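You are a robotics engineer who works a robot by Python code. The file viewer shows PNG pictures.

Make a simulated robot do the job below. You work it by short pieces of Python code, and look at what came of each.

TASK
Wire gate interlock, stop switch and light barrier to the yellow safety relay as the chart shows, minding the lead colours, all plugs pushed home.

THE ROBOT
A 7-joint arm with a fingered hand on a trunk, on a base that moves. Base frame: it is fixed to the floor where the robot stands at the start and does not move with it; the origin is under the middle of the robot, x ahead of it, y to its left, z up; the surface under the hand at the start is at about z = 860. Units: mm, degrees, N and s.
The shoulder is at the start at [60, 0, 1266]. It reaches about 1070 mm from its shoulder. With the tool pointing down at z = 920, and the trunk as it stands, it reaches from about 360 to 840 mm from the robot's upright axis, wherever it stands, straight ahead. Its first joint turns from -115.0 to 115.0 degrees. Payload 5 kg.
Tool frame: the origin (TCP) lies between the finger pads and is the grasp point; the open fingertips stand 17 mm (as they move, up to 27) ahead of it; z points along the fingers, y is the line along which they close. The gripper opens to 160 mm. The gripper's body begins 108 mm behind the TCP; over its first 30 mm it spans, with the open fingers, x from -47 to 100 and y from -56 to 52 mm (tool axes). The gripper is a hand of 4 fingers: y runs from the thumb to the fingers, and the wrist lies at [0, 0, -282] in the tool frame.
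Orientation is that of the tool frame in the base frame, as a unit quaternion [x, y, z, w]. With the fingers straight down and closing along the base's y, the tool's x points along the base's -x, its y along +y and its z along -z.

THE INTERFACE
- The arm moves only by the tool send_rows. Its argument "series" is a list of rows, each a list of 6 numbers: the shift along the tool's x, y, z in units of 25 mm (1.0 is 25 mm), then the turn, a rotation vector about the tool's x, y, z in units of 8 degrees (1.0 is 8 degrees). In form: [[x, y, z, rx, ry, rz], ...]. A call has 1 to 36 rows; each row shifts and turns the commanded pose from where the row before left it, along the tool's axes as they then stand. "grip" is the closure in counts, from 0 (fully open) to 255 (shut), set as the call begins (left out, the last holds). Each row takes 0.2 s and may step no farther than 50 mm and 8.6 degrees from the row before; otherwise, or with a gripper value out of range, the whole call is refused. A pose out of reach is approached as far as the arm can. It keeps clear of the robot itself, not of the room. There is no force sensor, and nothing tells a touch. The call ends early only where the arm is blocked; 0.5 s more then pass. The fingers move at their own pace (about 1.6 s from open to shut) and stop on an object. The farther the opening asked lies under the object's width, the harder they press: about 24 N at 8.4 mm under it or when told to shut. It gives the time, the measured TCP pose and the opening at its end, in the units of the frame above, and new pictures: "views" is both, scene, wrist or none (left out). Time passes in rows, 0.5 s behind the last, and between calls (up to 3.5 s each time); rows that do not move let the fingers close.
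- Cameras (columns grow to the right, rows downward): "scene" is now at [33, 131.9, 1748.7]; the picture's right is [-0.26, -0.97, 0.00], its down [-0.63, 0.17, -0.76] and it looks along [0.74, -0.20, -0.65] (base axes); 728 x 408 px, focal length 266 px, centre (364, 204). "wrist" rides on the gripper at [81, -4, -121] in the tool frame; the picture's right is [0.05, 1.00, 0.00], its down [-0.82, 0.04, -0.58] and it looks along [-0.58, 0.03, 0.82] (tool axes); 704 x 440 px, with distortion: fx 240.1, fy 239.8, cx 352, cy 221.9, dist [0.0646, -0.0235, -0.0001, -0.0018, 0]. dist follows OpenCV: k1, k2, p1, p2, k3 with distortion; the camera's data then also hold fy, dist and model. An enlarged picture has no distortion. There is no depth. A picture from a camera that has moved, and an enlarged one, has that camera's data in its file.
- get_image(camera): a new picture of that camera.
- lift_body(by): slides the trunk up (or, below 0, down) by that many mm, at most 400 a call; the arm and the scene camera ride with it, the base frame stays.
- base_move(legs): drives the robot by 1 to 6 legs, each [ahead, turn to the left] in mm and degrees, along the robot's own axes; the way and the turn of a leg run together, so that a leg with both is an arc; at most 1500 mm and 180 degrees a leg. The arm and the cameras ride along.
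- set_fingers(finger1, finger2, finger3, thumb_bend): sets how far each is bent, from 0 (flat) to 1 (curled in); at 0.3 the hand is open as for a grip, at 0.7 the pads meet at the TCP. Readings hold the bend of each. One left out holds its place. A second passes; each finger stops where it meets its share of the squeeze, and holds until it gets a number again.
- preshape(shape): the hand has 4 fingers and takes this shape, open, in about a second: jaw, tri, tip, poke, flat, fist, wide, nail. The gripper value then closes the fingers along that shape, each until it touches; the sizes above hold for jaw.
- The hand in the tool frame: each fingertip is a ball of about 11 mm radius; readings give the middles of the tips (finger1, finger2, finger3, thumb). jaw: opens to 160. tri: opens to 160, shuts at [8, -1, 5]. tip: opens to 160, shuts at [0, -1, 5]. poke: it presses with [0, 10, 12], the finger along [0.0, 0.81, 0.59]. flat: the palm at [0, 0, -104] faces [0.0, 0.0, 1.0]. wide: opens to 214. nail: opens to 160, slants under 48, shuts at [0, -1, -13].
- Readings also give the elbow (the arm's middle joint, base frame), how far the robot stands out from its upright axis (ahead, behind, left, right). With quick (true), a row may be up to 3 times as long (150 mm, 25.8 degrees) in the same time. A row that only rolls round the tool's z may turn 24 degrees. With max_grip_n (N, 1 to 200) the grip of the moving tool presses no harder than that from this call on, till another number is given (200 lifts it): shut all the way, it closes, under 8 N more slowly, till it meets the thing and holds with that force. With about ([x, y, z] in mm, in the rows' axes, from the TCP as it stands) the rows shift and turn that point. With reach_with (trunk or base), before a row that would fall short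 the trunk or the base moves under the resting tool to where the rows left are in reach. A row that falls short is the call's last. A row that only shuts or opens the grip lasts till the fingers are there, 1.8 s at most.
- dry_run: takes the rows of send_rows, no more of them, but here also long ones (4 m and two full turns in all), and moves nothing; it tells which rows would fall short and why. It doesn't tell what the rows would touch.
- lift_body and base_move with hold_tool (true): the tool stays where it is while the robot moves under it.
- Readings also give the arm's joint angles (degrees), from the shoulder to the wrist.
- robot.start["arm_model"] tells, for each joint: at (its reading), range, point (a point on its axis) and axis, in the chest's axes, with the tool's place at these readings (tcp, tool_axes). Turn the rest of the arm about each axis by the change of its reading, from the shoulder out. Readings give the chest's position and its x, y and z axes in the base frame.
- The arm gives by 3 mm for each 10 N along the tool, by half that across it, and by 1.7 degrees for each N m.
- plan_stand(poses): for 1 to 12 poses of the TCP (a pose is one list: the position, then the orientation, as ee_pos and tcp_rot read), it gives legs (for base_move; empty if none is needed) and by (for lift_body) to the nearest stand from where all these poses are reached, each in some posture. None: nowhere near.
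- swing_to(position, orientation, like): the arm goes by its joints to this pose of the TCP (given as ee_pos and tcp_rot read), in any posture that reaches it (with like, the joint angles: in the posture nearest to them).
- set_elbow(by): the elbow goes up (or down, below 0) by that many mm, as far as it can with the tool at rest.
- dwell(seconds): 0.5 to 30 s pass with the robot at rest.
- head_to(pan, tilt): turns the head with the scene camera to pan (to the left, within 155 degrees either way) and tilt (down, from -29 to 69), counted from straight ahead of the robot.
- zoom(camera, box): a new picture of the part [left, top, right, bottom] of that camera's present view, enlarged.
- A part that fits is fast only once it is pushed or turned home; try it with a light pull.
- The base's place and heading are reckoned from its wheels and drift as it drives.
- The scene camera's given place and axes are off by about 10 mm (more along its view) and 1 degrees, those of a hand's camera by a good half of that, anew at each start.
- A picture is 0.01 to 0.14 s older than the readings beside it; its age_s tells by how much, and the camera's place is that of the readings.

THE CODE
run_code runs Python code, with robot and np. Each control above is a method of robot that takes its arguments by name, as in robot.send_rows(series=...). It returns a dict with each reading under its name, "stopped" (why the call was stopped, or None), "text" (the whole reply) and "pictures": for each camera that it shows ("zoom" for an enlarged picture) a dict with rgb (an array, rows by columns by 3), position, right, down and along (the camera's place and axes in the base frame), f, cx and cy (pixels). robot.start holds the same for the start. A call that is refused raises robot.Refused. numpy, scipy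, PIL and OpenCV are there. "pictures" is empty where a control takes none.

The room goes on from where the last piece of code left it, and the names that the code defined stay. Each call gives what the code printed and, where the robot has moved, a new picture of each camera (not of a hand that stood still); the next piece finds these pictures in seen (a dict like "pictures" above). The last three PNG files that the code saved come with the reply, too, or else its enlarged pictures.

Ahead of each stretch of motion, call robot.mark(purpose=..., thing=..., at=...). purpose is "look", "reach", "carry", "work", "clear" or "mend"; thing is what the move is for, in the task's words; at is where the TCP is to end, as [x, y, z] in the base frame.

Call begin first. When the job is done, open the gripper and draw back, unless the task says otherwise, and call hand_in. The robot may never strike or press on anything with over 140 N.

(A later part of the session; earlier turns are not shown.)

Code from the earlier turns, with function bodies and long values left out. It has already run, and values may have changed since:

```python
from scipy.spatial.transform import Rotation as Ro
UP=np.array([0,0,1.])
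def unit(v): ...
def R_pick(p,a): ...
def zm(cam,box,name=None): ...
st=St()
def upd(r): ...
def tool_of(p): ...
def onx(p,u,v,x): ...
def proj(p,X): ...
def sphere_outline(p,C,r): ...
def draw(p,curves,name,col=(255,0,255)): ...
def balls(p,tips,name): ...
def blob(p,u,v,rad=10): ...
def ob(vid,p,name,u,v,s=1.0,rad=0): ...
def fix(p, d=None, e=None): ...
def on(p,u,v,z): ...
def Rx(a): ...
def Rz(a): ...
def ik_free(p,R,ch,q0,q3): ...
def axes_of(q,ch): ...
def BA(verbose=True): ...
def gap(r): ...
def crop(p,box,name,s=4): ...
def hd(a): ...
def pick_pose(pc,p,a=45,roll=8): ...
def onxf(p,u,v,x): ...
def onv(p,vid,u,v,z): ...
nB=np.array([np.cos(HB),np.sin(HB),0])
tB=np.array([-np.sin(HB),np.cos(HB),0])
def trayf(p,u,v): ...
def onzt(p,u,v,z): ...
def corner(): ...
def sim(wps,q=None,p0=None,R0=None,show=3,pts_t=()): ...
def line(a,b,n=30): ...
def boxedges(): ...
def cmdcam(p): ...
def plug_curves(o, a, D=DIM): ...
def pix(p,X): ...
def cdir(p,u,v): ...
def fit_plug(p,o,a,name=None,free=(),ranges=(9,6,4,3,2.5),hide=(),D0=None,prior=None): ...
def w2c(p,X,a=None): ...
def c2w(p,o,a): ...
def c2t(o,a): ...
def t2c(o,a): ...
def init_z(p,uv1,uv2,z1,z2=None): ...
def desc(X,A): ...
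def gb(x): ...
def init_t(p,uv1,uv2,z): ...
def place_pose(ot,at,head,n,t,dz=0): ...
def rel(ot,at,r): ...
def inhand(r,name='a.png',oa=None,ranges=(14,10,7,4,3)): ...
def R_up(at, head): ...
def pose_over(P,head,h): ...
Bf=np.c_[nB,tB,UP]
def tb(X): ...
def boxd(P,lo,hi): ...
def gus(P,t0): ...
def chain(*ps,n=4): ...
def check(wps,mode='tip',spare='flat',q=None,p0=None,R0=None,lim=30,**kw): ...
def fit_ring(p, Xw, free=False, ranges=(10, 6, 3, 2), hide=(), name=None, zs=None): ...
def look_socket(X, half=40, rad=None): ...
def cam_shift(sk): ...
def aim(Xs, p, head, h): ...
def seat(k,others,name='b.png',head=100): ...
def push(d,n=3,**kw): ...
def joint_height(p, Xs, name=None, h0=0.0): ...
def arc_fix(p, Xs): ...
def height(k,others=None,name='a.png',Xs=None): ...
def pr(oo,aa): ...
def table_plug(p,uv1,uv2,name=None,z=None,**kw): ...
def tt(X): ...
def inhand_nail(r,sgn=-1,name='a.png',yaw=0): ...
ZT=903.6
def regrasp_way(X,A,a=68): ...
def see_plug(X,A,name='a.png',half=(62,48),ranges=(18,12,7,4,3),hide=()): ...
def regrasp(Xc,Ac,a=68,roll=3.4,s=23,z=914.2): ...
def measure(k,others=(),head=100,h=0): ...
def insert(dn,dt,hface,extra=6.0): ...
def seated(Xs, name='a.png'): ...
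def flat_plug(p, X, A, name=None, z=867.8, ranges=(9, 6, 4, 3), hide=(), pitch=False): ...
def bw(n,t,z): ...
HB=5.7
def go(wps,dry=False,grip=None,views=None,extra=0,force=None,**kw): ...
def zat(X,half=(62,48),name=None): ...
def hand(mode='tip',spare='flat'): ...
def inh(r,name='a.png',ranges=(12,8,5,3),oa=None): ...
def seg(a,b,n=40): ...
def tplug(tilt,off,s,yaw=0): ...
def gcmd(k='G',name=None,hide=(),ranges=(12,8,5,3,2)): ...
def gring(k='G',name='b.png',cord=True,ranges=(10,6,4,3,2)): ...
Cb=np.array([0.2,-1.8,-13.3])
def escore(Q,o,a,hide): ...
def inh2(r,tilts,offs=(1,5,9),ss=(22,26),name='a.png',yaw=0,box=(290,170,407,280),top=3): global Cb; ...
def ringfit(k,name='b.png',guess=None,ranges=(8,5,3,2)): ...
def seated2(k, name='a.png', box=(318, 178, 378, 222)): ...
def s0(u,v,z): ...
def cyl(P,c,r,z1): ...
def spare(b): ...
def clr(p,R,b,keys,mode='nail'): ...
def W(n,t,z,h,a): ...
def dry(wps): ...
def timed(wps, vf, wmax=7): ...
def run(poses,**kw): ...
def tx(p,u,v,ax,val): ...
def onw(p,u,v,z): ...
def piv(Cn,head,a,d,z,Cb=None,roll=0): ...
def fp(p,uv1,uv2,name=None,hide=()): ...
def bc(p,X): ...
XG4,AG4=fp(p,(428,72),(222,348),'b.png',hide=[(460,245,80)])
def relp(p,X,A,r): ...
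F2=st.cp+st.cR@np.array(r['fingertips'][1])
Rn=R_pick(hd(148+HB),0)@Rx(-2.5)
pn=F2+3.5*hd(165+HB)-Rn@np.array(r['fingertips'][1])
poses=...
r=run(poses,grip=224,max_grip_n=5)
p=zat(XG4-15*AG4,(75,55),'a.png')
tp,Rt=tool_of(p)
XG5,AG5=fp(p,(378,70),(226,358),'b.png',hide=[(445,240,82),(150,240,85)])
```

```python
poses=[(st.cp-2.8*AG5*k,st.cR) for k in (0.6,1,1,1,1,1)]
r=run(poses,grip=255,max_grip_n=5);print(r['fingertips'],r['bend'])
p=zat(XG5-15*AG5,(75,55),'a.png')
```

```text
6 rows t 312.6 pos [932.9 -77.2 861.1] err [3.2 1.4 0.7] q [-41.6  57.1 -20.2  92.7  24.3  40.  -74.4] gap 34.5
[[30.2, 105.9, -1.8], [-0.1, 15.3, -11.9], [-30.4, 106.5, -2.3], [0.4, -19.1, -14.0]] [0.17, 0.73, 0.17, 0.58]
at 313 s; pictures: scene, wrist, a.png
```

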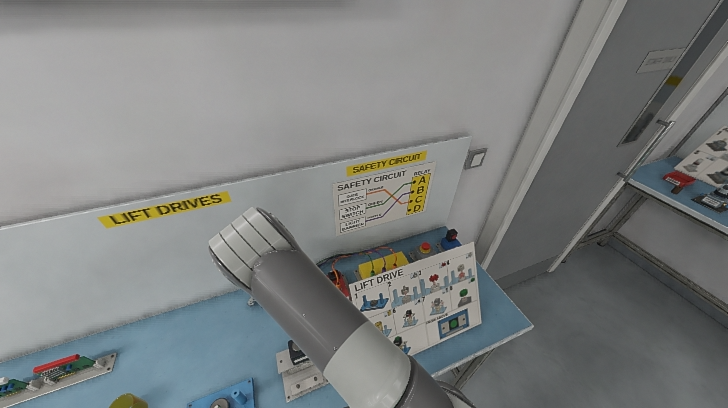

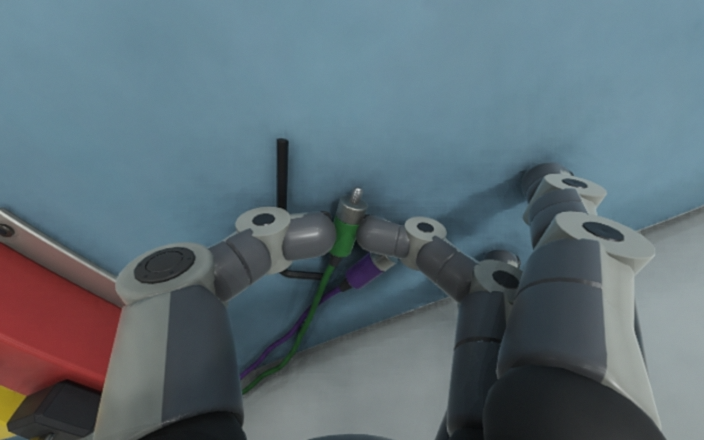

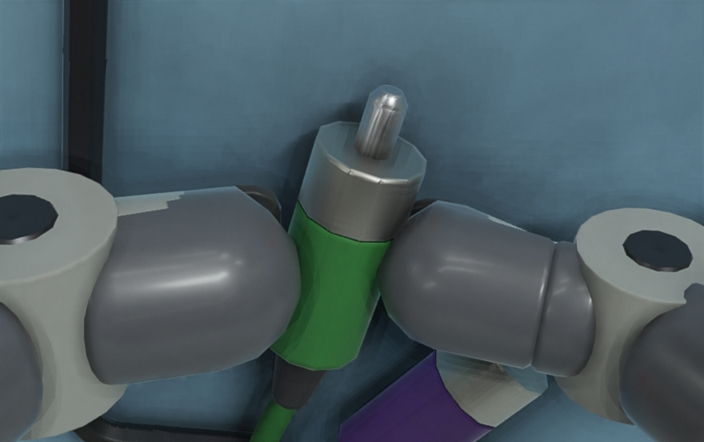

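```python
XG6,AG6=fp(p,(389,92),(288,402),'b.png',hide=[(460,280,82),(215,280,90)]);relp(p,XG6,AG6,r)
r2=robot.get_image(camera='wrist');print({k:r2[k] for k in r2 if k not in('pictures','text')})
inh2(r,(85,90),offs=(4,7),ss=(18,21),yaw=10,box=(290,170,407,280))
```

```text
face [918.3 -68.1 867.8] head 141.0 up 0.0 rms 0.73 face [ 40.4 207.5 867.8] pinch [ 56.1 192.  867.8]
tip 1 s 13.6 lat 15.7 z 875.0
tip 3 s 20.9 lat -17.9 z 875.2
hand heading 153.9 plug 141.0
{'stopped': None, 'taken': ''}
23.2 pinch s -16.4 off [ 0.8 -0.7 -8.5] tilt 85.7 yaw 13.4
23.2 pinch s -16.4 off [ 0.8 -0.7 -8.5] tilt 85.7 yaw 13.4
23.2 pinch s -16.4 off [ 0.8 -0.7 -8.5] tilt 85.7 yaw 13.4
face [15.26  2.6  -3.3 ] pinch s -16.4 off [ 0.8 -0.7 -8.5] tilt 85.7 yaw 13.4 rms 0.4
at 313 s; pictures: b.png, a.png
```

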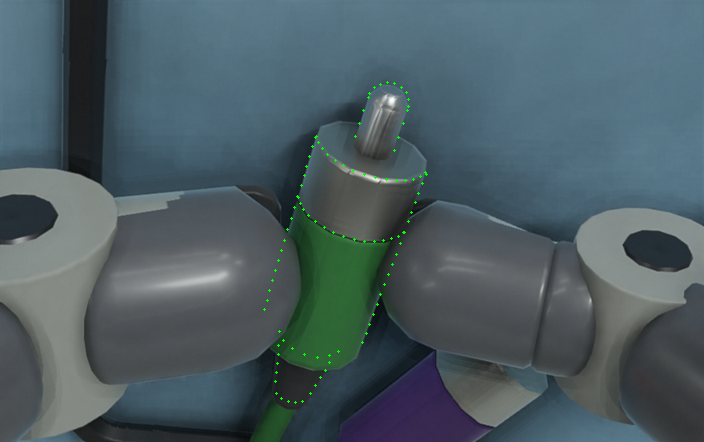

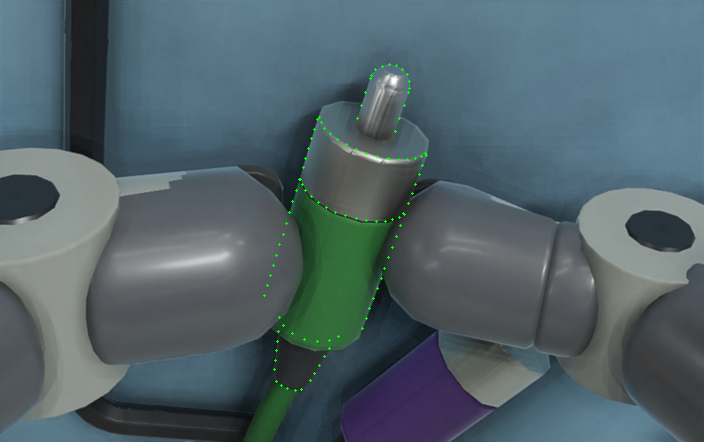

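```python
r=robot.dwell(seconds=0.5);upd(r);print(r['time_s'],r['fingertips'],r['bend'],gap(r))
inh2(r,(88,),offs=(7,),ss=(17,),yaw=8)
```

```text
313.6 [[29.1, 103.7, 0.5], [-0.1, 15.3, -11.9], [-30.3, 105.1, -0.7], [0.1, -19.3, -15.2]] [0.19, 0.73, 0.19, 0.58] 34.8
18.3 pinch s -14.0 off [  3.7  -0.8 -14.7] tilt 76.4 yaw 13.1
face [9.97 2.03 3.65] pinch s -14.2 off [  3.5  -0.8 -14.1] tilt 76.9 yaw 13.2 rms 0.82
at 314 s; pictures: scene, wrist, a.png
```

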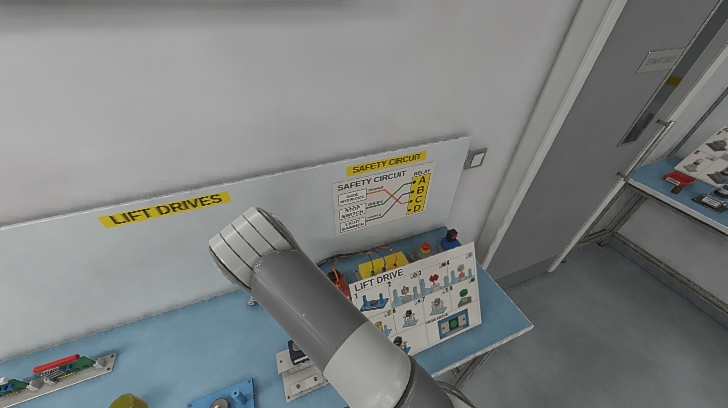

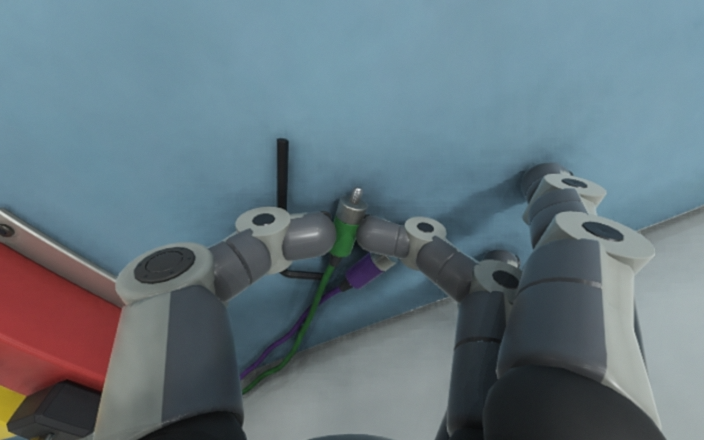

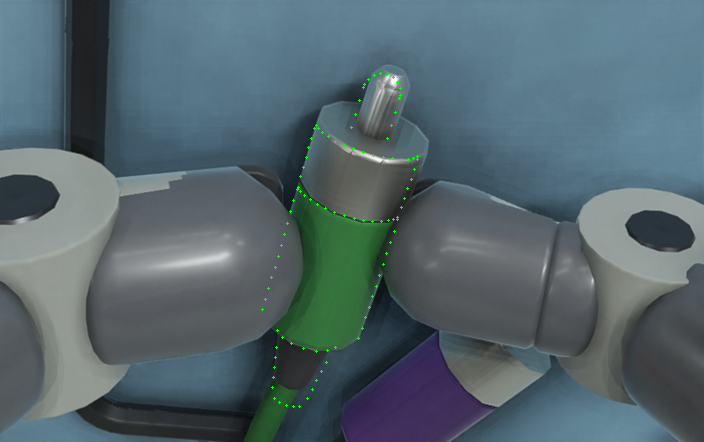

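```python
H1=152;Ce=bw(-34.3,28.5,ZT)
robot.mark(purpose='carry',thing='green lead plug',at=[float(x) for x in piv(Ce,H1,14,21,950,Cb)[0]])
poses=[(st.cp+[0,0,z],st.cR) for z in (3,9,17,25,33)]
r=run(poses,grip=255,max_grip_n=5);print(r['fingertips'],r['bend'])
inh2(r,(80,88,95),offs=(4,8),ss=(17,20),yaw=8)
```

```text
5 rows t 314.9 pos [930.8 -78.6 894.8] err [ 1.1 -0.   1.4] q [-42.8  53.6 -21.6  93.9  21.6  43.  -73.5] gap 34.8
[[29.5, 101.2, 1.9], [-0.1, 15.3, -11.9], [-29.4, 101.1, 2.9], [0.1, -19.3, -15.2]] [0.22, 0.73, 0.22, 0.58]
21.3 pinch s -15.9 off [ 0.8 -0.9 -9.8] tilt 86.7 yaw 12.4
21.3 pinch s -15.9 off [ 0.8 -0.9 -9.8] tilt 86.7 yaw 12.4
21.3 pinch s -15.9 off [ 0.8 -0.9 -9.9] tilt 86.6 yaw 12.4
face [14.8   2.33 -2.85] pinch s -16.0 off [ 0.8 -0.9 -9.8] tilt 86.7 yaw 12.4 rms 0.41
at 316 s; pictures: scene, wrist, a.png
```

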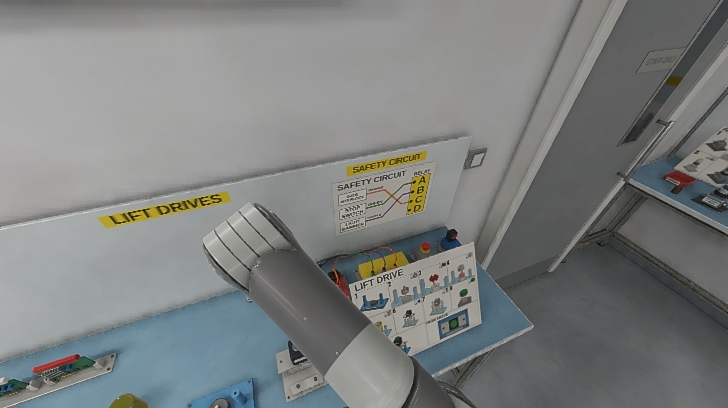

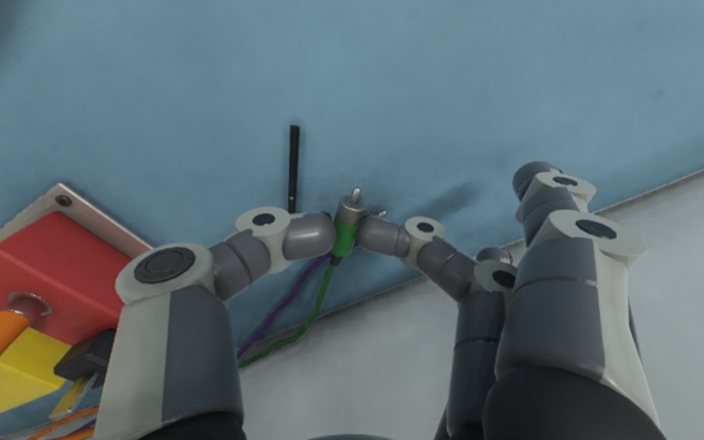

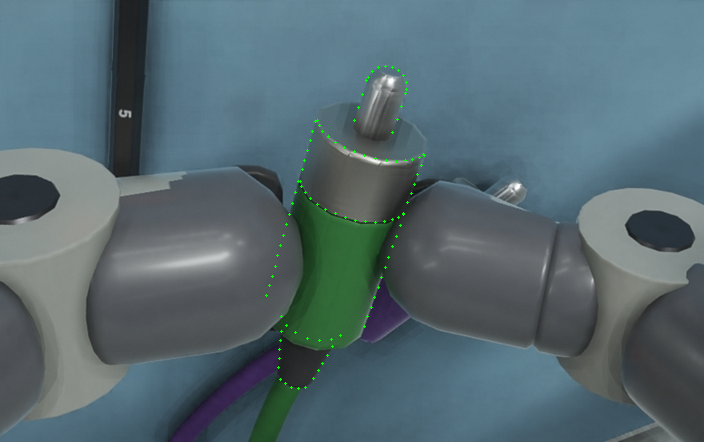

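```python
print(Cb)
hov=piv(Ce,H1,14,21,950,Cb)
wps=[(bw(0,135,935),R_pick(hd(150+HB),6)@Rx(-1.5)),hov]
print(gb(hov[0]))
q=check(wps,'held','both')
pv=[piv(Ce,H1,15,19.5,926,Cb,1),piv(Ce,H1,17,19,915,Cb,2),piv(Ce,H1,23,19.2,910,Cb,2.5),piv(Ce,H1,28,18.5,905,Cb,2.5)]
check(pv,'held','both',q=q,p0=hov[0],R0=hov[1])
```

```text
[  0.    -2.2  -13.55]
[-54.7  41.8 936.9]
8 rows; ik err 0.0 q end [-26.  42. -20. 110.  15.  53. -97.] min|q6| 43.0 {'panel': (16, 0, [-30.0, 124.0, -14.0])}
5 rows; ik err 0.0 q end [ -17.   54.  -15.   98.   12.   69. -105.] min|q6| 53.0 {'table': (6, 4, [-30.0, 94.0, 5.0]), 'gate': (11, 4, [0.0, -20.0, -14.0]), 'gatekey': (26, 4, [-22.0, 25.0, -128.0]), 'plugs': (22, 4, [0.0, -17.0, -135.0])}
at 316 s; pictures: none, as the robot has not moved
```

```python
r=go(wps,vmax=26)
inh2(r,(75,82,90),offs=(6,9),ss=(16,19),yaw=8)
```

```text
t 318.5 pos [ 842.  -241.7  937.4] err [1.9 0.7 0.5] rot err [ 0.09  0.28 -0.14] q [-25.9  42.7 -19.9 109.4  14.7  54.1 -97.2] 
 bend [0.22, 0.73, 0.23, 0.58] tips [[29.5, 101.2, 1.9], [0.0, 13.7, -11.5], [-29.9, 100.6, 2.0], [-0.2, -18.6, -14.7]] gap 32.5 elbow [672.3, -232.0, 1523.3]
17.7 pinch s -14.5 off [ -0.4  -0.9 -12. ] tilt 91.8 yaw 0.7
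17.7 pinch s -14.5 off [ -0.3  -0.9 -12. ] tilt 91.7 yaw 0.7
17.6 pinch s -14.6 off [ -0.3  -0.9 -12. ] tilt 91.7 yaw 0.7
face [14.75 -1.37 -1.49] pinch s -14.5 off [ -0.3  -0.9 -12. ] tilt 91.6 yaw 0.7 rms 0.71
at 319 s; pictures: scene, wrist, a.png
```

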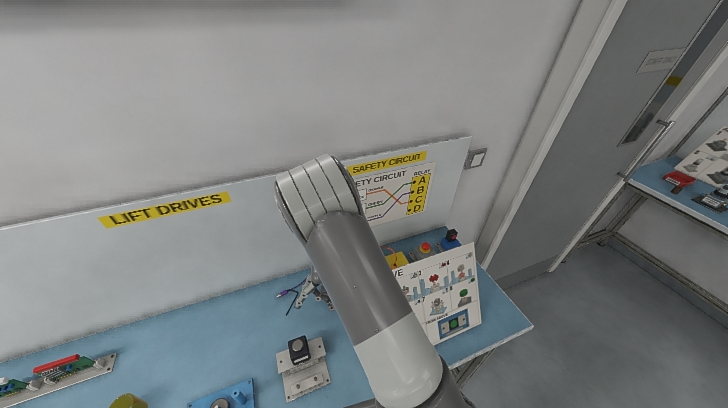

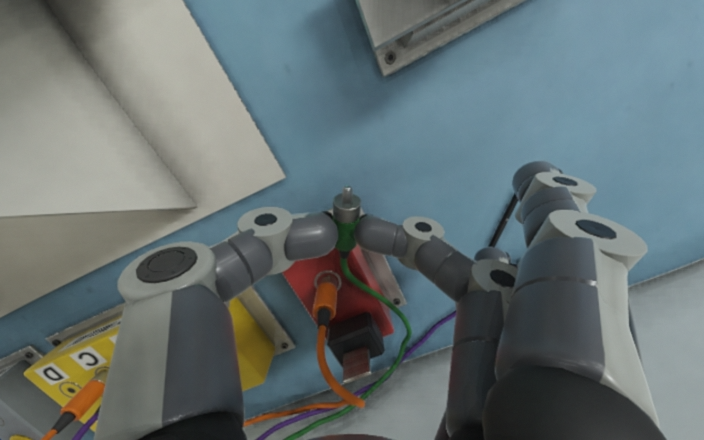

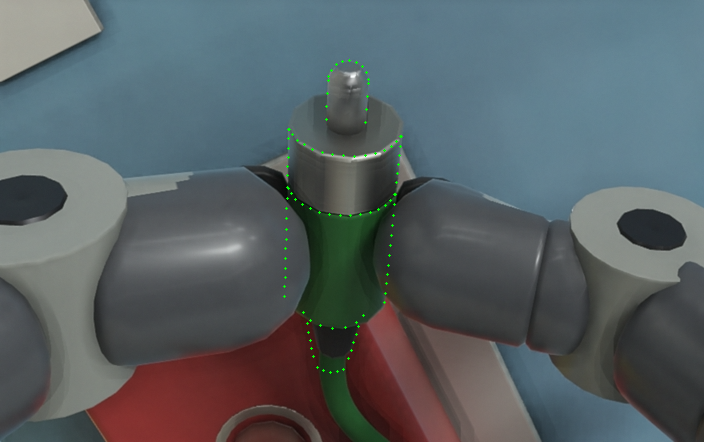

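```python
pv=[piv(Ce,H1,15,19.5,926,Cb,1),piv(Ce,H1,17,19,915,Cb,2),piv(Ce,H1,23,19.2,910,Cb,2.5)]
robot.mark(purpose='work',thing='green lead plug',at=[float(x) for x in piv(Ce,H1,28,18.5,905,Cb,2.5)[0]])
poses=timed(pv,lambda p:9 if p[2]>912 else 3.0,wmax=3.0);print(len(poses))
r=run(poses,grip=255,max_grip_n=7);print(r['fingertips'])
inh2(r,(40,50,60,70),offs=(4,8),ss=(16,20))
```

```text
8
8 rows t 320.6 pos [ 843.  -241.   896.9] err [ 2.6  0.5 -1.2] q [ -18.1   50.9  -15.   102.    14.4   61.9 -103.3] gap 31.9
[[29.8, 95.7, 3.4], [0.5, 14.7, -10.0], [-30.0, 95.4, 4.2], [0.0, -16.9, -14.1]]
15.0 pinch s -23.2 off [ 7.5 -1.1 -7.4] tilt 44.4 yaw -2.4
15.0 pinch s -23.1 off [ 7.4 -1.1 -7.5] tilt 45.0 yaw -2.3
14.9 pinch s -23.1 off [ 7.4 -1.1 -7.4] tilt 44.5 yaw -2.2
face [ 8.94 -0.93 11.9 ] pinch s -23.2 off [ 7.5 -1.1 -7.3] tilt 44.2 yaw -2.4 rms 0.98
at 321 s; pictures: scene, wrist, a.png
```

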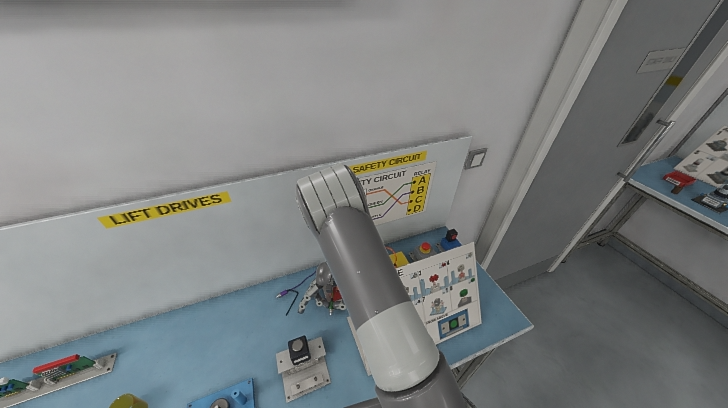

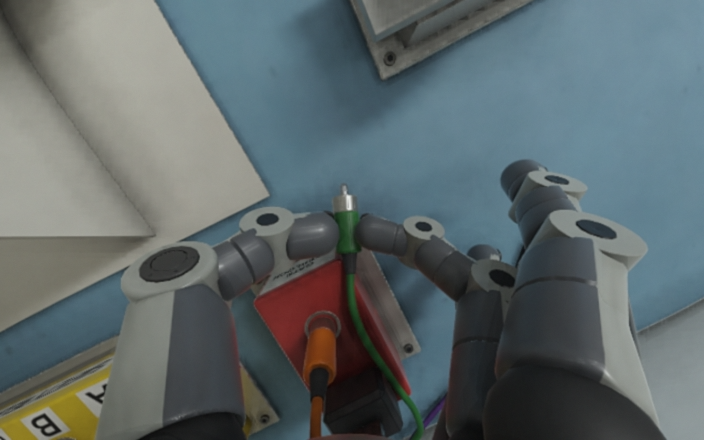

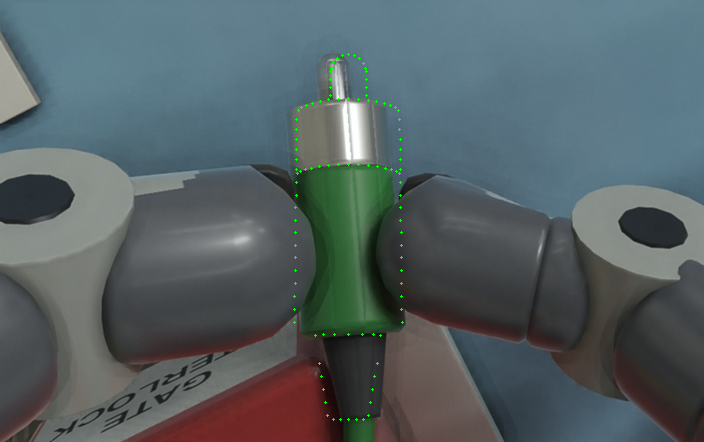

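```python
inh2(r,(40,50,60),offs=(4,8),ss=(19,23),yaw=-8)
Q=st.Q;tp,Rt=tool_of(Q)
for s in (0,23,32.75,40,45.6): print(s,gb(tp+Rt@(st.ot-s*st.at)))
print('Cb',gb(tp+Rt@Cb))
p=zm('wrist',[300,225,400,300],'b.png')
```

```text
18.9 pinch s -23.3 off [ 7.4 -0.6 -6.9] tilt 42.2 yaw -8.5
18.9 pinch s -23.1 off [ 7.3 -0.6 -7.1] tilt 43.7 yaw -8.6
18.9 pinch s -23.1 off [ 7.3 -0.6 -7.1] tilt 43.7 yaw -8.6
face [ 8.76 -3.97 11.49] pinch s -23.1 off [ 7.3 -0.6 -7. ] tilt 43.7 yaw -8.6 rms 0.43
0 [-66.4  47.6 890.9]
23 [-46.7  40.  899.9]
32.75 [-38.3  36.8 903.8]
40 [-32.1  34.4 906.7]
45.6 [-27.3  32.6 908.9]
Cb [-50.6  40.9 909.3]
at 321 s; pictures: a.png, b.png
```

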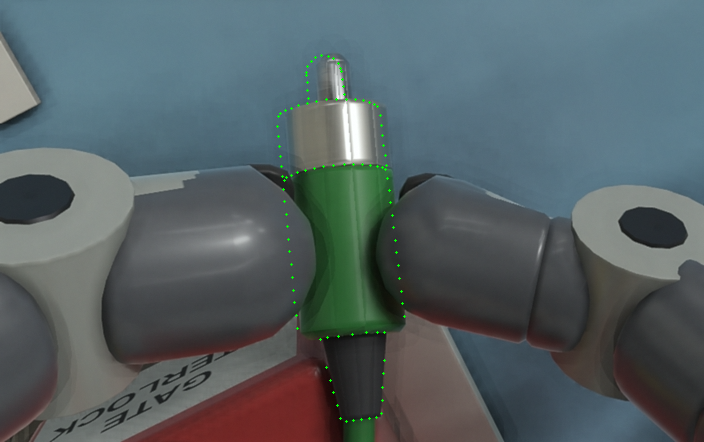

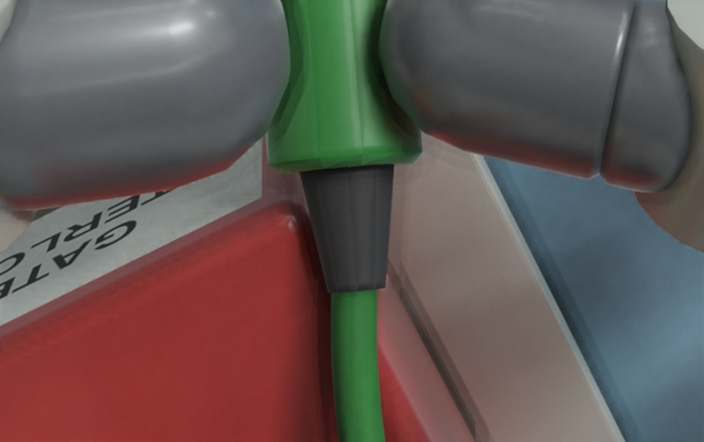

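```python
hide=[]
for t,rad in ((r['fingertips'][1],11.8),(r['fingertips'][3],13.3)):
    c,_=t2c(t,[0,0,1]);u,v=pix(Q,c[None])[0];hide.append((u,v,rad*Q['f']/c[2]))
best=[]
for tl_ in (40,45,50):
  for of in (4,6,8):
    for s in (19,21,23):
        o,a=t2c(*tplug(tl_,of,s,-5.5));o,a,D,rms=fit_plug(Q,o,a,None,ranges=(6,4,3),hide=hide);best.append((escore(Q,o,a,hide),o,a))
best.sort(key=lambda x:-x[0])
for sc,o,a in best[:4]: print(round(sc,1),rel(*c2t(o,a),r))
o,a,D,rms=fit_plug(Q,best[0][1],best[0][2],'a.png',ranges=(3,2.5),hide=hide);st.ot,st.at=c2t(o,a)
for s in (0,23,32.75,40,45.6): print(s,gb(tp+Rt@(st.ot-s*st.at)))
print('corner',gb(on(p,293,208,ZT)),'edge',gb(on(p,325,300,ZT)),gb(on(p,420,430,ZT)),'front',gb(on(p,50,335,ZT)))
```

```text
17.7 pinch s -23.3 off [ 7.6 -0.5 -7. ] tilt 42.2 yaw -4.9
17.6 pinch s -23.4 off [ 7.6 -0.4 -6.9] tilt 41.9 yaw -4.9
16.7 pinch s -23.1 off [ 6.8 -0.6 -6. ] tilt 41.1 yaw -5.8
16.1 pinch s -23.2 off [ 7.7  0.2 -7.1] tilt 42.7 yaw -6.9
0 [-65.5  48.7 890.1]
23 [-46.6  39.9 899.8]
32.75 [-38.6  36.1 904. ]
40 [-32.7  33.3 907.1]
45.6 [-28.1  31.2 909.4]
corner [-36.   30.2 903.6] edge [-25.6  28.6 903.6] [ -8.   30.8 903.6] front [-35.3   2.4 903.6]
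at 321 s; pictures: a.png
```

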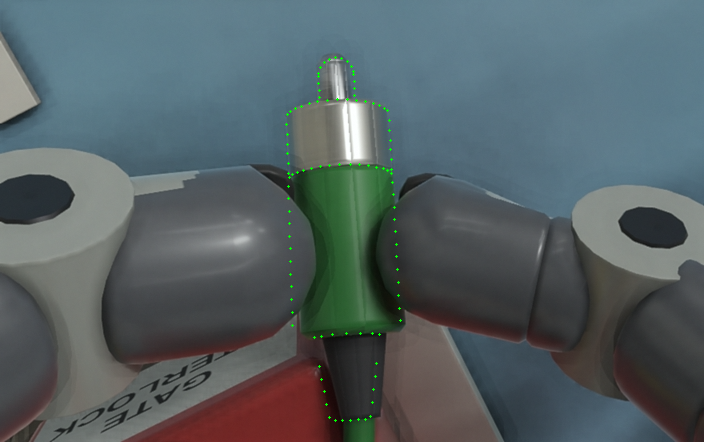

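```python
Cb0=np.array([0,-2.2,-13.55]);Ce2=Ce-5.5*hd(62+HB)
pv=[piv(Ce-1.0*hd(62+HB),H1,23,19.2,914,Cb0,2.5),piv(Ce2,H1,24,19,914,Cb0,3),piv(Ce2,H1,26,18.5,909,Cb0,3.5),piv(Ce2,H1,28,17.5,905,Cb0,4)]
q=check(pv+[piv(Ce2,H1,30,13,899.8,Cb0,5)],'held','bent')
poses=timed(pv,lambda p:3.0,wmax=3.0);print(len(poses))
r=run(poses,grip=255,max_grip_n=7);print(r['fingertips'])
inh2(r,(25,32,40),offs=(4,8),ss=(21,24),yaw=-2)
Q=st.Q;tp,Rt=tool_of(Q)
for s in (0,23,32.75,40,45.6): print(s,gb(tp+Rt@(st.ot-s*st.at)))
print('Cb',gb(tp+Rt@Cb))
p=zm('wrist',[300,225,400,300],'b.png')
```

```text
2 rows; ik err 0.0 q end [ -13.   56.  -13.   96.   12.   71. -108.] min|q6| 66.0 {'table': (4, 1, [-30.0, 94.0, 5.0]), 'gate': (5, 1, [0.0, 16.0, -12.0]), 'gatehead': (22, 1, [-30.0, 54.0, -89.0]), 'gatekey': (15, 1, [-30.0, 45.0, -105.0]), 'plugs': (15, 1, [0.0, -17.0, -135.0])}
5
5 rows t 322.0 pos [ 840.  -248.   894.3] err [ 1.2 -1.2  1.1] q [ -14.3   53.7  -13.3   98.6   12.5   67.9 -106.8] gap 31.3
[[29.8, 96.5, 3.9], [-0.4, 14.2, -10.9], [-29.7, 95.9, 4.4], [0.0, -16.9, -14.1]]
18.8 pinch s -27.4 off [ 9.9 -0.3 -3.3] tilt 18.2 yaw -3.0
18.8 pinch s -27.4 off [ 9.9 -0.3 -3.3] tilt 18.2 yaw -3.0
18.8 pinch s -27.4 off [ 9.9 -0.3 -3.3] tilt 18.2 yaw -3.0
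face [-1.67 -2.44 16.88] pinch s -27.4 off [10.1 -0.3 -3.4] tilt 18.3 yaw -3.0 rms 0.68
0 [-63.   39.3 877. ]
23 [-48.5  31.1 892.9]
32.75 [-42.4  27.7 899.6]
40 [-37.9  25.1 904.6]
45.6 [-34.3  23.1 908.5]
Cb [-52.6  32.3 903.6]
at 322 s; pictures: scene, wrist, a.png, b.png
```

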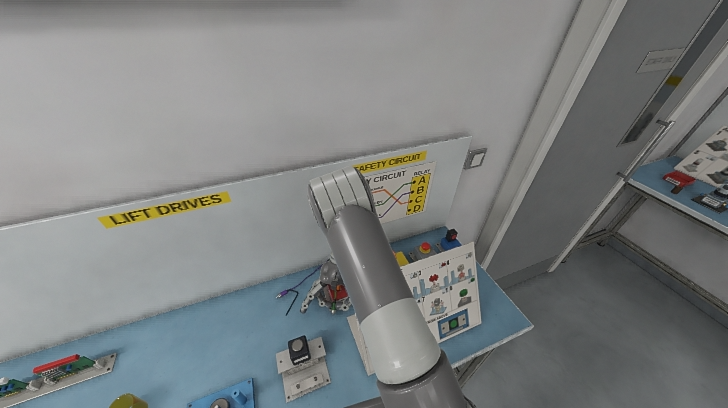

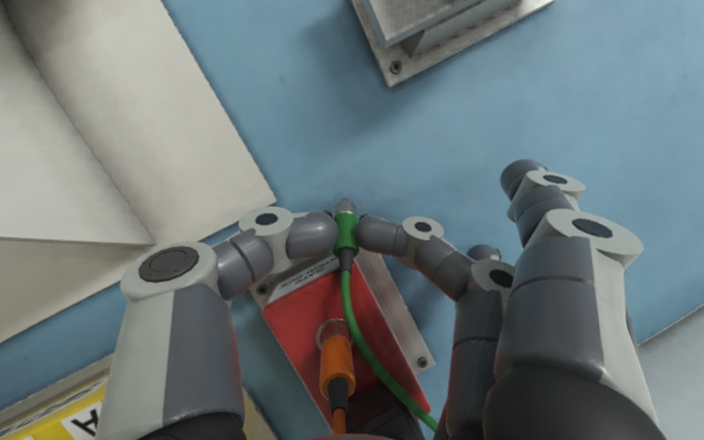

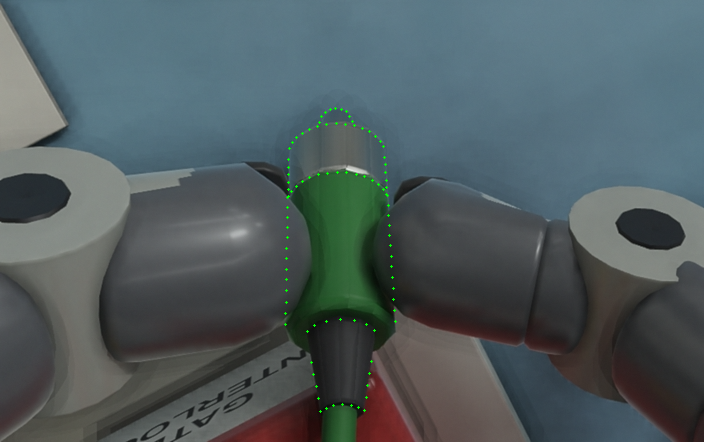

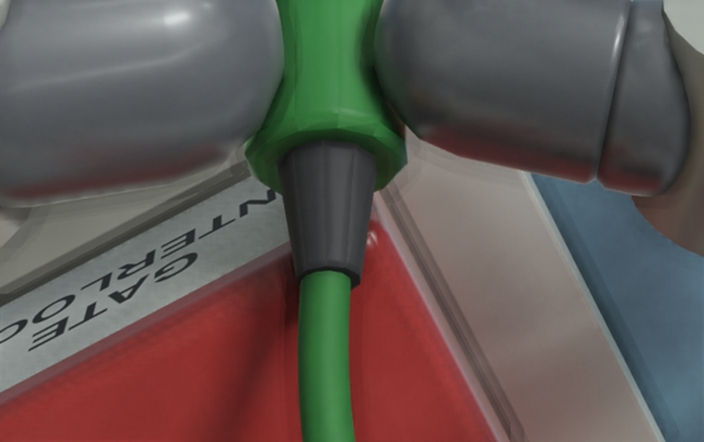

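```python
u_=-(Rt@st.at);m_=unit(UP-(UP@u_)*u_);print((u_@Bf).round(2),(m_@Bf).round(2))
c0=st.cp.copy();R0_=st.cR.copy()
wp=[(c0+6.5*m_+1.5*u_,R0_),(c0+7*m_+10*u_,R0_),(c0+5*m_+13.5*u_,R0_)]
check(wp+[(c0-1.7*m_+13.5*u_,R0_)],'held','bent',vmax=3)
poses=timed(wp,lambda p:4.0);print(len(poses))
r=run(poses,grip=255,max_grip_n=7);print(r['fingertips'])
def look(tilts,offs,ss,yaw):
    global Q,tp,Rt
    inh2(r,tilts,offs=offs,ss=ss,yaw=yaw)
    Q=st.Q;tp,Rt=tool_of(Q)
    for s in (0,23,32.75,45.6): print(s,gb(tp+Rt@(st.ot-s*st.at)))
    print('Cb',gb(tp+Rt@Cb))
look((18,26,34),(6,10),(24,27),-3)
```

```text
[ 0.63 -0.36  0.69] [-0.6   0.34  0.72]
11 rows; ik err 0.0 q end [ -14.   54.  -14.   97.   11.   70. -107.] min|q6| 68.0 {'table': (10, 0, [-30.0, 94.0, 5.0]), 'gate': (4, 10, [0.0, 16.0, -12.0]), 'gatekey': (24, 10, [-30.0, 54.0, -89.0]), 'plugs': (23, 0, [-22.0, 25.0, -128.0])}
5
5 rows t 323.8 pos [ 845.8 -249.6  907.5] err [ 1.2 -0.2  1.4] q [ -14.9   52.7  -14.6   97.9   11.8   70.5 -107.5] gap 31.3
[[29.7, 102.9, 0.0], [-0.4, 14.2, -10.9], [-29.8, 102.7, 0.3], [0.0, -16.9, -14.1]]
17.3 pinch s -28.6 off [ 3.4 -0.8 -1.8] tilt 27.0 yaw -3.3
14.4 pinch s -30.3 off [ 8.  -0.9 -4. ] tilt 26.2 yaw -3.0
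14.2 pinch s -26.0 off [ 7.1 -0.1 -1.9] tilt 14.9 yaw -0.1
face [ 8.78 -2.22 15.54] pinch s -29.1 off [ 4.2 -0.8 -2.2] tilt 27.1 yaw -3.3 rms 0.84
0 [-65.   40.7 897.6]
23 [-48.4  31.7 910.7]
32.75 [-41.4  27.9 916.3]
45.6 [-32.1  22.8 923.6]
Cb [-47.   29.6 918.1]
at 324 s; pictures: scene, wrist, a.png
```

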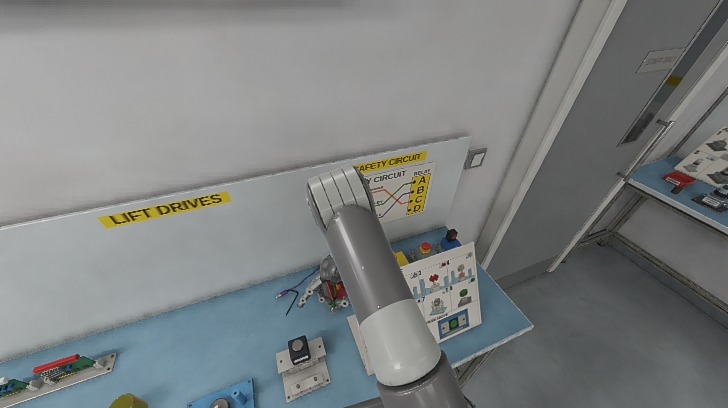

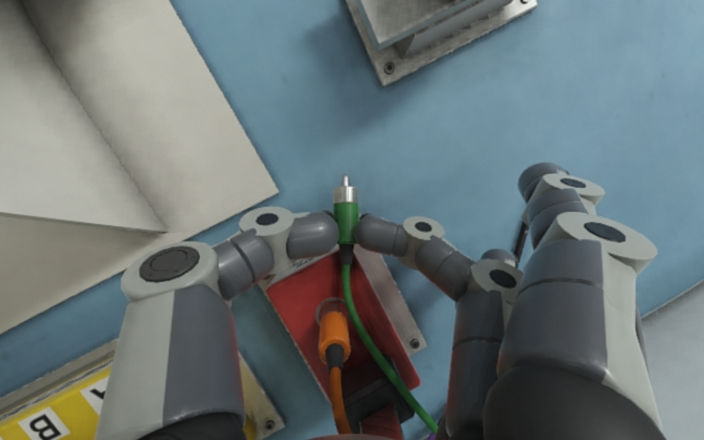

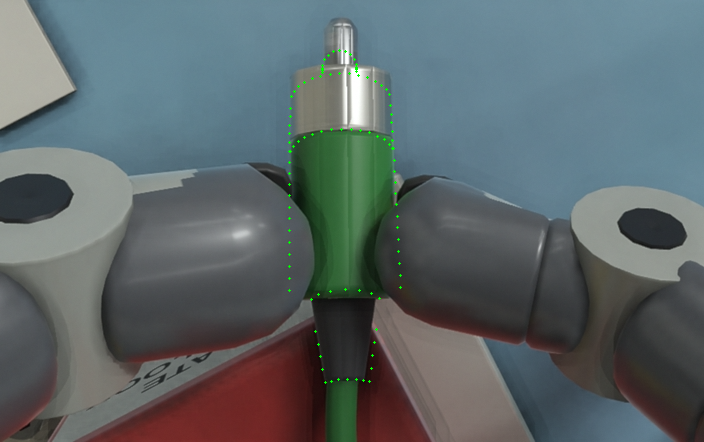

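```python
inh2(r,(42,48,54),offs=(5,8,11),ss=(26,29),yaw=-3,top=6)
Q=st.Q;tp,Rt=tool_of(Q)
for s in (0,23,32.75,45.6): print(s,gb(tp+Rt@(st.ot-s*st.at)))
print('Cb',gb(tp+Rt@Cb))
p=zm('wrist',[300,205,400,280],'b.png')
```

```text
22.8 pinch s -29.3 off [ 7.8 -0.6 -7.5] tilt 43.6 yaw -3.1
22.8 pinch s -29.2 off [ 7.7 -0.6 -7.4] tilt 43.8 yaw -3.2
22.8 pinch s -29.2 off [ 7.7 -0.6 -7.4] tilt 43.8 yaw -3.2
22.8 pinch s -29.2 off [ 7.7 -0.6 -7.5] tilt 43.8 yaw -3.2
22.7 pinch s -29.2 off [ 7.7 -0.6 -7.5] tilt 43.9 yaw -3.2
22.7 pinch s -29.2 off [ 7.7 -0.6 -7.5] tilt 43.8 yaw -3.2
face [12.33 -2.38 15.97] pinch s -29.2 off [ 7.7 -0.6 -7.5] tilt 44.0 yaw -3.1 rms 0.74
0 [-68.   42.1 898.9]
23 [-48.6  31.9 905.9]
32.75 [-40.4  27.6 909. ]
45.6 [-29.6  21.9 912.9]
Cb [-47.   29.6 918.1]
at 324 s; pictures: a.png, b.png
```

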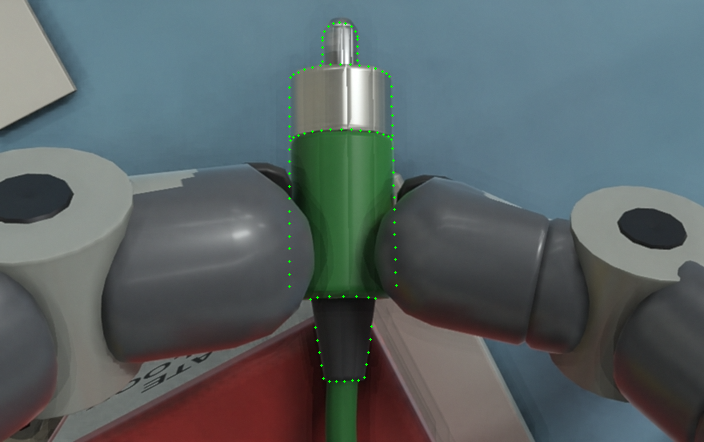

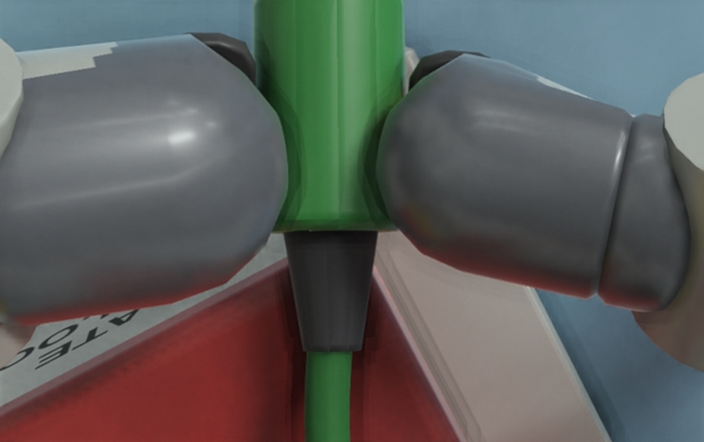

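```python
u_=-(Rt@st.at);m_=unit(UP-(UP@u_)*u_);print((u_@Bf).round(2),(m_@Bf).round(2))
c0=st.cp.copy();R0_=st.cR.copy()
D1=7.6*nB-3.8*tB+[0,0,3.6]
wp=[(c0+[0,0,3.5]+1.5*nB,R0_),(c0+D1+1.0*m_,R0_),(c0+D1-6*m_,R0_)]
check(wp,'held','bent',vmax=3)
poses=timed(wp,lambda p:3.0);print(len(poses))
r=run(poses,grip=255,max_grip_n=7);print(r['fingertips'])
look((40,48,56,62),(3,7),(26,29),-3)
```

```text
[ 0.84 -0.44  0.31] [-0.27  0.14  0.95]
8 rows; ik err 0.0 q end [ -15.   54.  -15.   96.   11.   72. -107.] min|q6| 70.0 {'table': (19, 7, [-30.0, 94.0, 5.0]), 'gate': (3, 7, [0.0, -20.0, -14.0]), 'gatekey': (22, 7, [-30.0, 54.0, -89.0]), 'plugs': (26, 6, [0.0, -20.0, -14.0])}
6
6 rows t 325.4 pos [ 856.  -253.6  905.1] err [ 1.8 -0.5  1.1] q [ -14.2   53.9  -14.5   95.6   10.9   71.6 -107.6] gap 31.3
[[30.2, 93.7, 5.3], [-0.4, 14.2, -10.9], [-29.5, 95.0, 4.3], [0.0, -16.9, -14.1]]
18.4 pinch s -34.6 off [ 3.6 -0.9 -1.8] tilt 26.3 yaw -3.2
17.7 pinch s -34.4 off [ 4.4 -0.8 -2.4] tilt 28.5 yaw -3.0
17.4 pinch s -33.9 off [ 6. -1. -4.] tilt 33.2 yaw -3.4
face [11.91 -2.37 19.97] pinch s -34.3 off [ 4.6 -0.9 -2.6] tilt 29.2 yaw -3.2 rms 0.64
0 [-59.   38.6 892. ]
23 [-42.1  29.4 904.5]
32.75 [-34.9  25.4 909.8]
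45.6 [-25.4  20.3 916.8]
Cb [-36.9  25.  915. ]
at 325 s; pictures: scene, wrist, a.png
```

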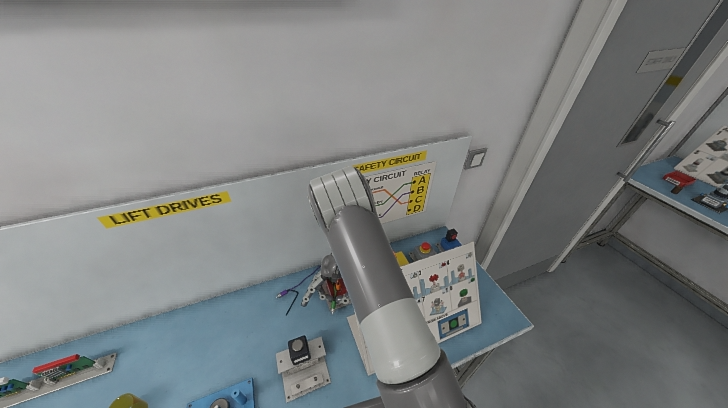

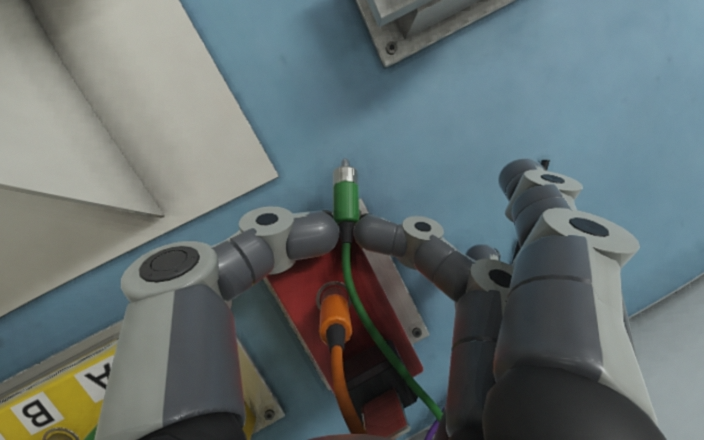

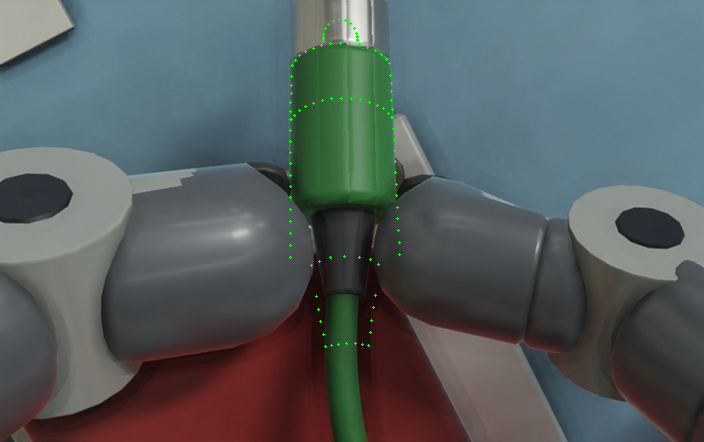

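```python
inh2(r,(28,36,44),offs=(5,9,13),ss=(39,43),yaw=-3,top=5,box=(285,145,412,265))
Q=st.Q;tp,Rt=tool_of(Q)
for s in (-6.8,0,23,32.75,45.6): print(s,gb(tp+Rt@(st.ot-s*st.at)),(st.ot-s*st.at-Cb).round(1))
print('Cb',gb(tp+Rt@Cb))
p=zm('wrist',[310,190,390,250],'b.png')
S=robot.get_image(camera='scene')['pictures']['scene'];u,v=proj(S,tp)[0];zm('scene',[u-50,v-35,u+50,v+25],'c.png')
```

```text
22.4 pinch s -43.3 off [ 7.8 -1.  -6.4] tilt 39.0 yaw -3.5
22.4 pinch s -43.3 off [ 7.7 -1.  -6.3] tilt 39.0 yaw -3.5
22.4 pinch s -43.3 off [ 7.8 -1.  -6.4] tilt 39.0 yaw -3.6
22.4 pinch s -43.3 off [ 7.8 -1.  -6.4] tilt 39.0 yaw -3.5
22.4 pinch s -43.3 off [ 7.8 -1.  -6.4] tilt 39.0 yaw -3.5
face [19.2  -3.02 27.56] pinch s -43.3 off [ 7.9 -1.  -6.5] tilt 39.1 yaw -3.5 rms 0.53
-6.8 [-73.5  46.1 886.1] [23.7 -1.9 45.3]
0 [-67.9  43.2 888.8] [19.4 -1.5 40.1]
23 [-49.2  33.4 897.7] [ 4.9 -0.1 22.2]
32.75 [-41.2  29.2 901.5] [-1.2  0.5 14.7]
45.6 [-30.7  23.7 906.5] [-9.3  1.3  4.7]
Cb [-36.9  25.  915. ]
at 325 s; pictures: a.png, b.png, c.png
```

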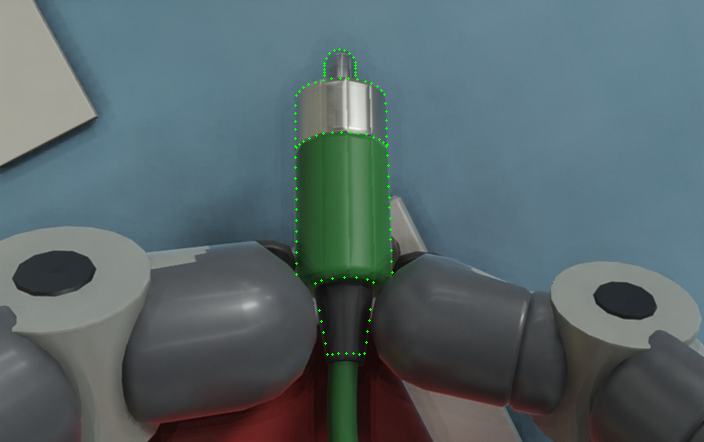

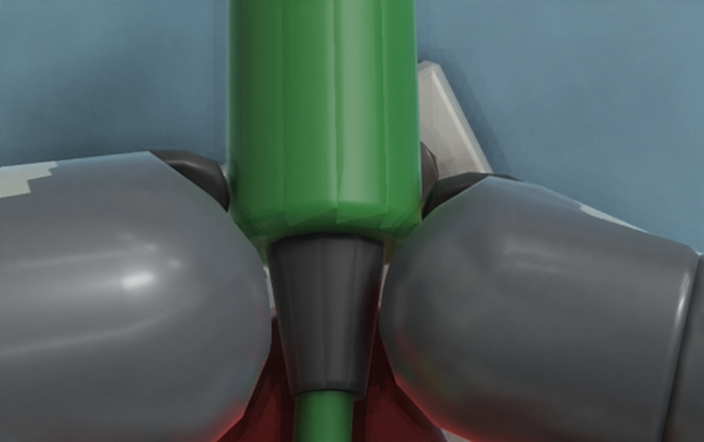

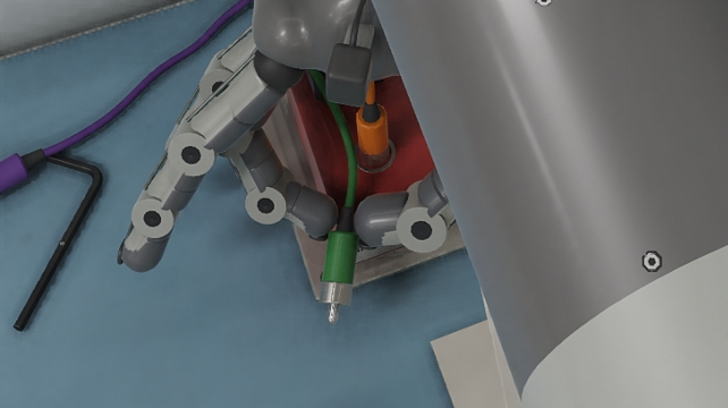

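```python
def Wr(n,t,z,h,a,roll=2.5): return bw(n,t,z),R_pick(hd(h+HB),a)@Rx(-roll)
print(gb(st.cp))
wps=[Wr(-49,34,909,152,26,4),Wr(-50,75,905,150,18,3),Wr(-44,128,896,148,8,2.5)]
q=check(wps+[Wr(-42,130,866,148,0),Wr(-58,140,860.4,148,0)],'nail','both',vmax=10)
robot.mark(purpose='mend',thing='green lead plug',at=[float(x) for x in bw(-42,130,866)])
r=go(wps,vmax=16,wmax=4)
```

```text
[-41.7  29.8 904. ]
18 rows; ik err 0.0 q end [-39.  47. -15. 117.  35.  23. -82.] min|q6| 23.0 {'table': (-12, 17, [-30.0, 94.0, 5.0]), 'motor': (-1, 17, [85.0, -4.0, -122.0]), 'gate': (11, 0, [0.0, -26.0, -14.0]), 'gatekey': (28, 0, [-30.0, 54.0, -89.0])}
t 327.6 pos [ 845.5 -154.3  896.5] err [3.3 1.3 0.5] rot err [0.39 0.14 0.14] q [-34.   45.5 -17.1 110.9  26.7  40.  -86.7] 
 bend [0.27, 0.73, 0.27, 0.59] tips [[30.2, 93.7, 5.3], [-0.4, 14.2, -10.9], [-29.5, 95.0, 4.3], [0.0, -16.9, -14.1]] gap 31.3 elbow [662.9, -184.1, 1509.2]
at 328 s; pictures: scene, wrist
```

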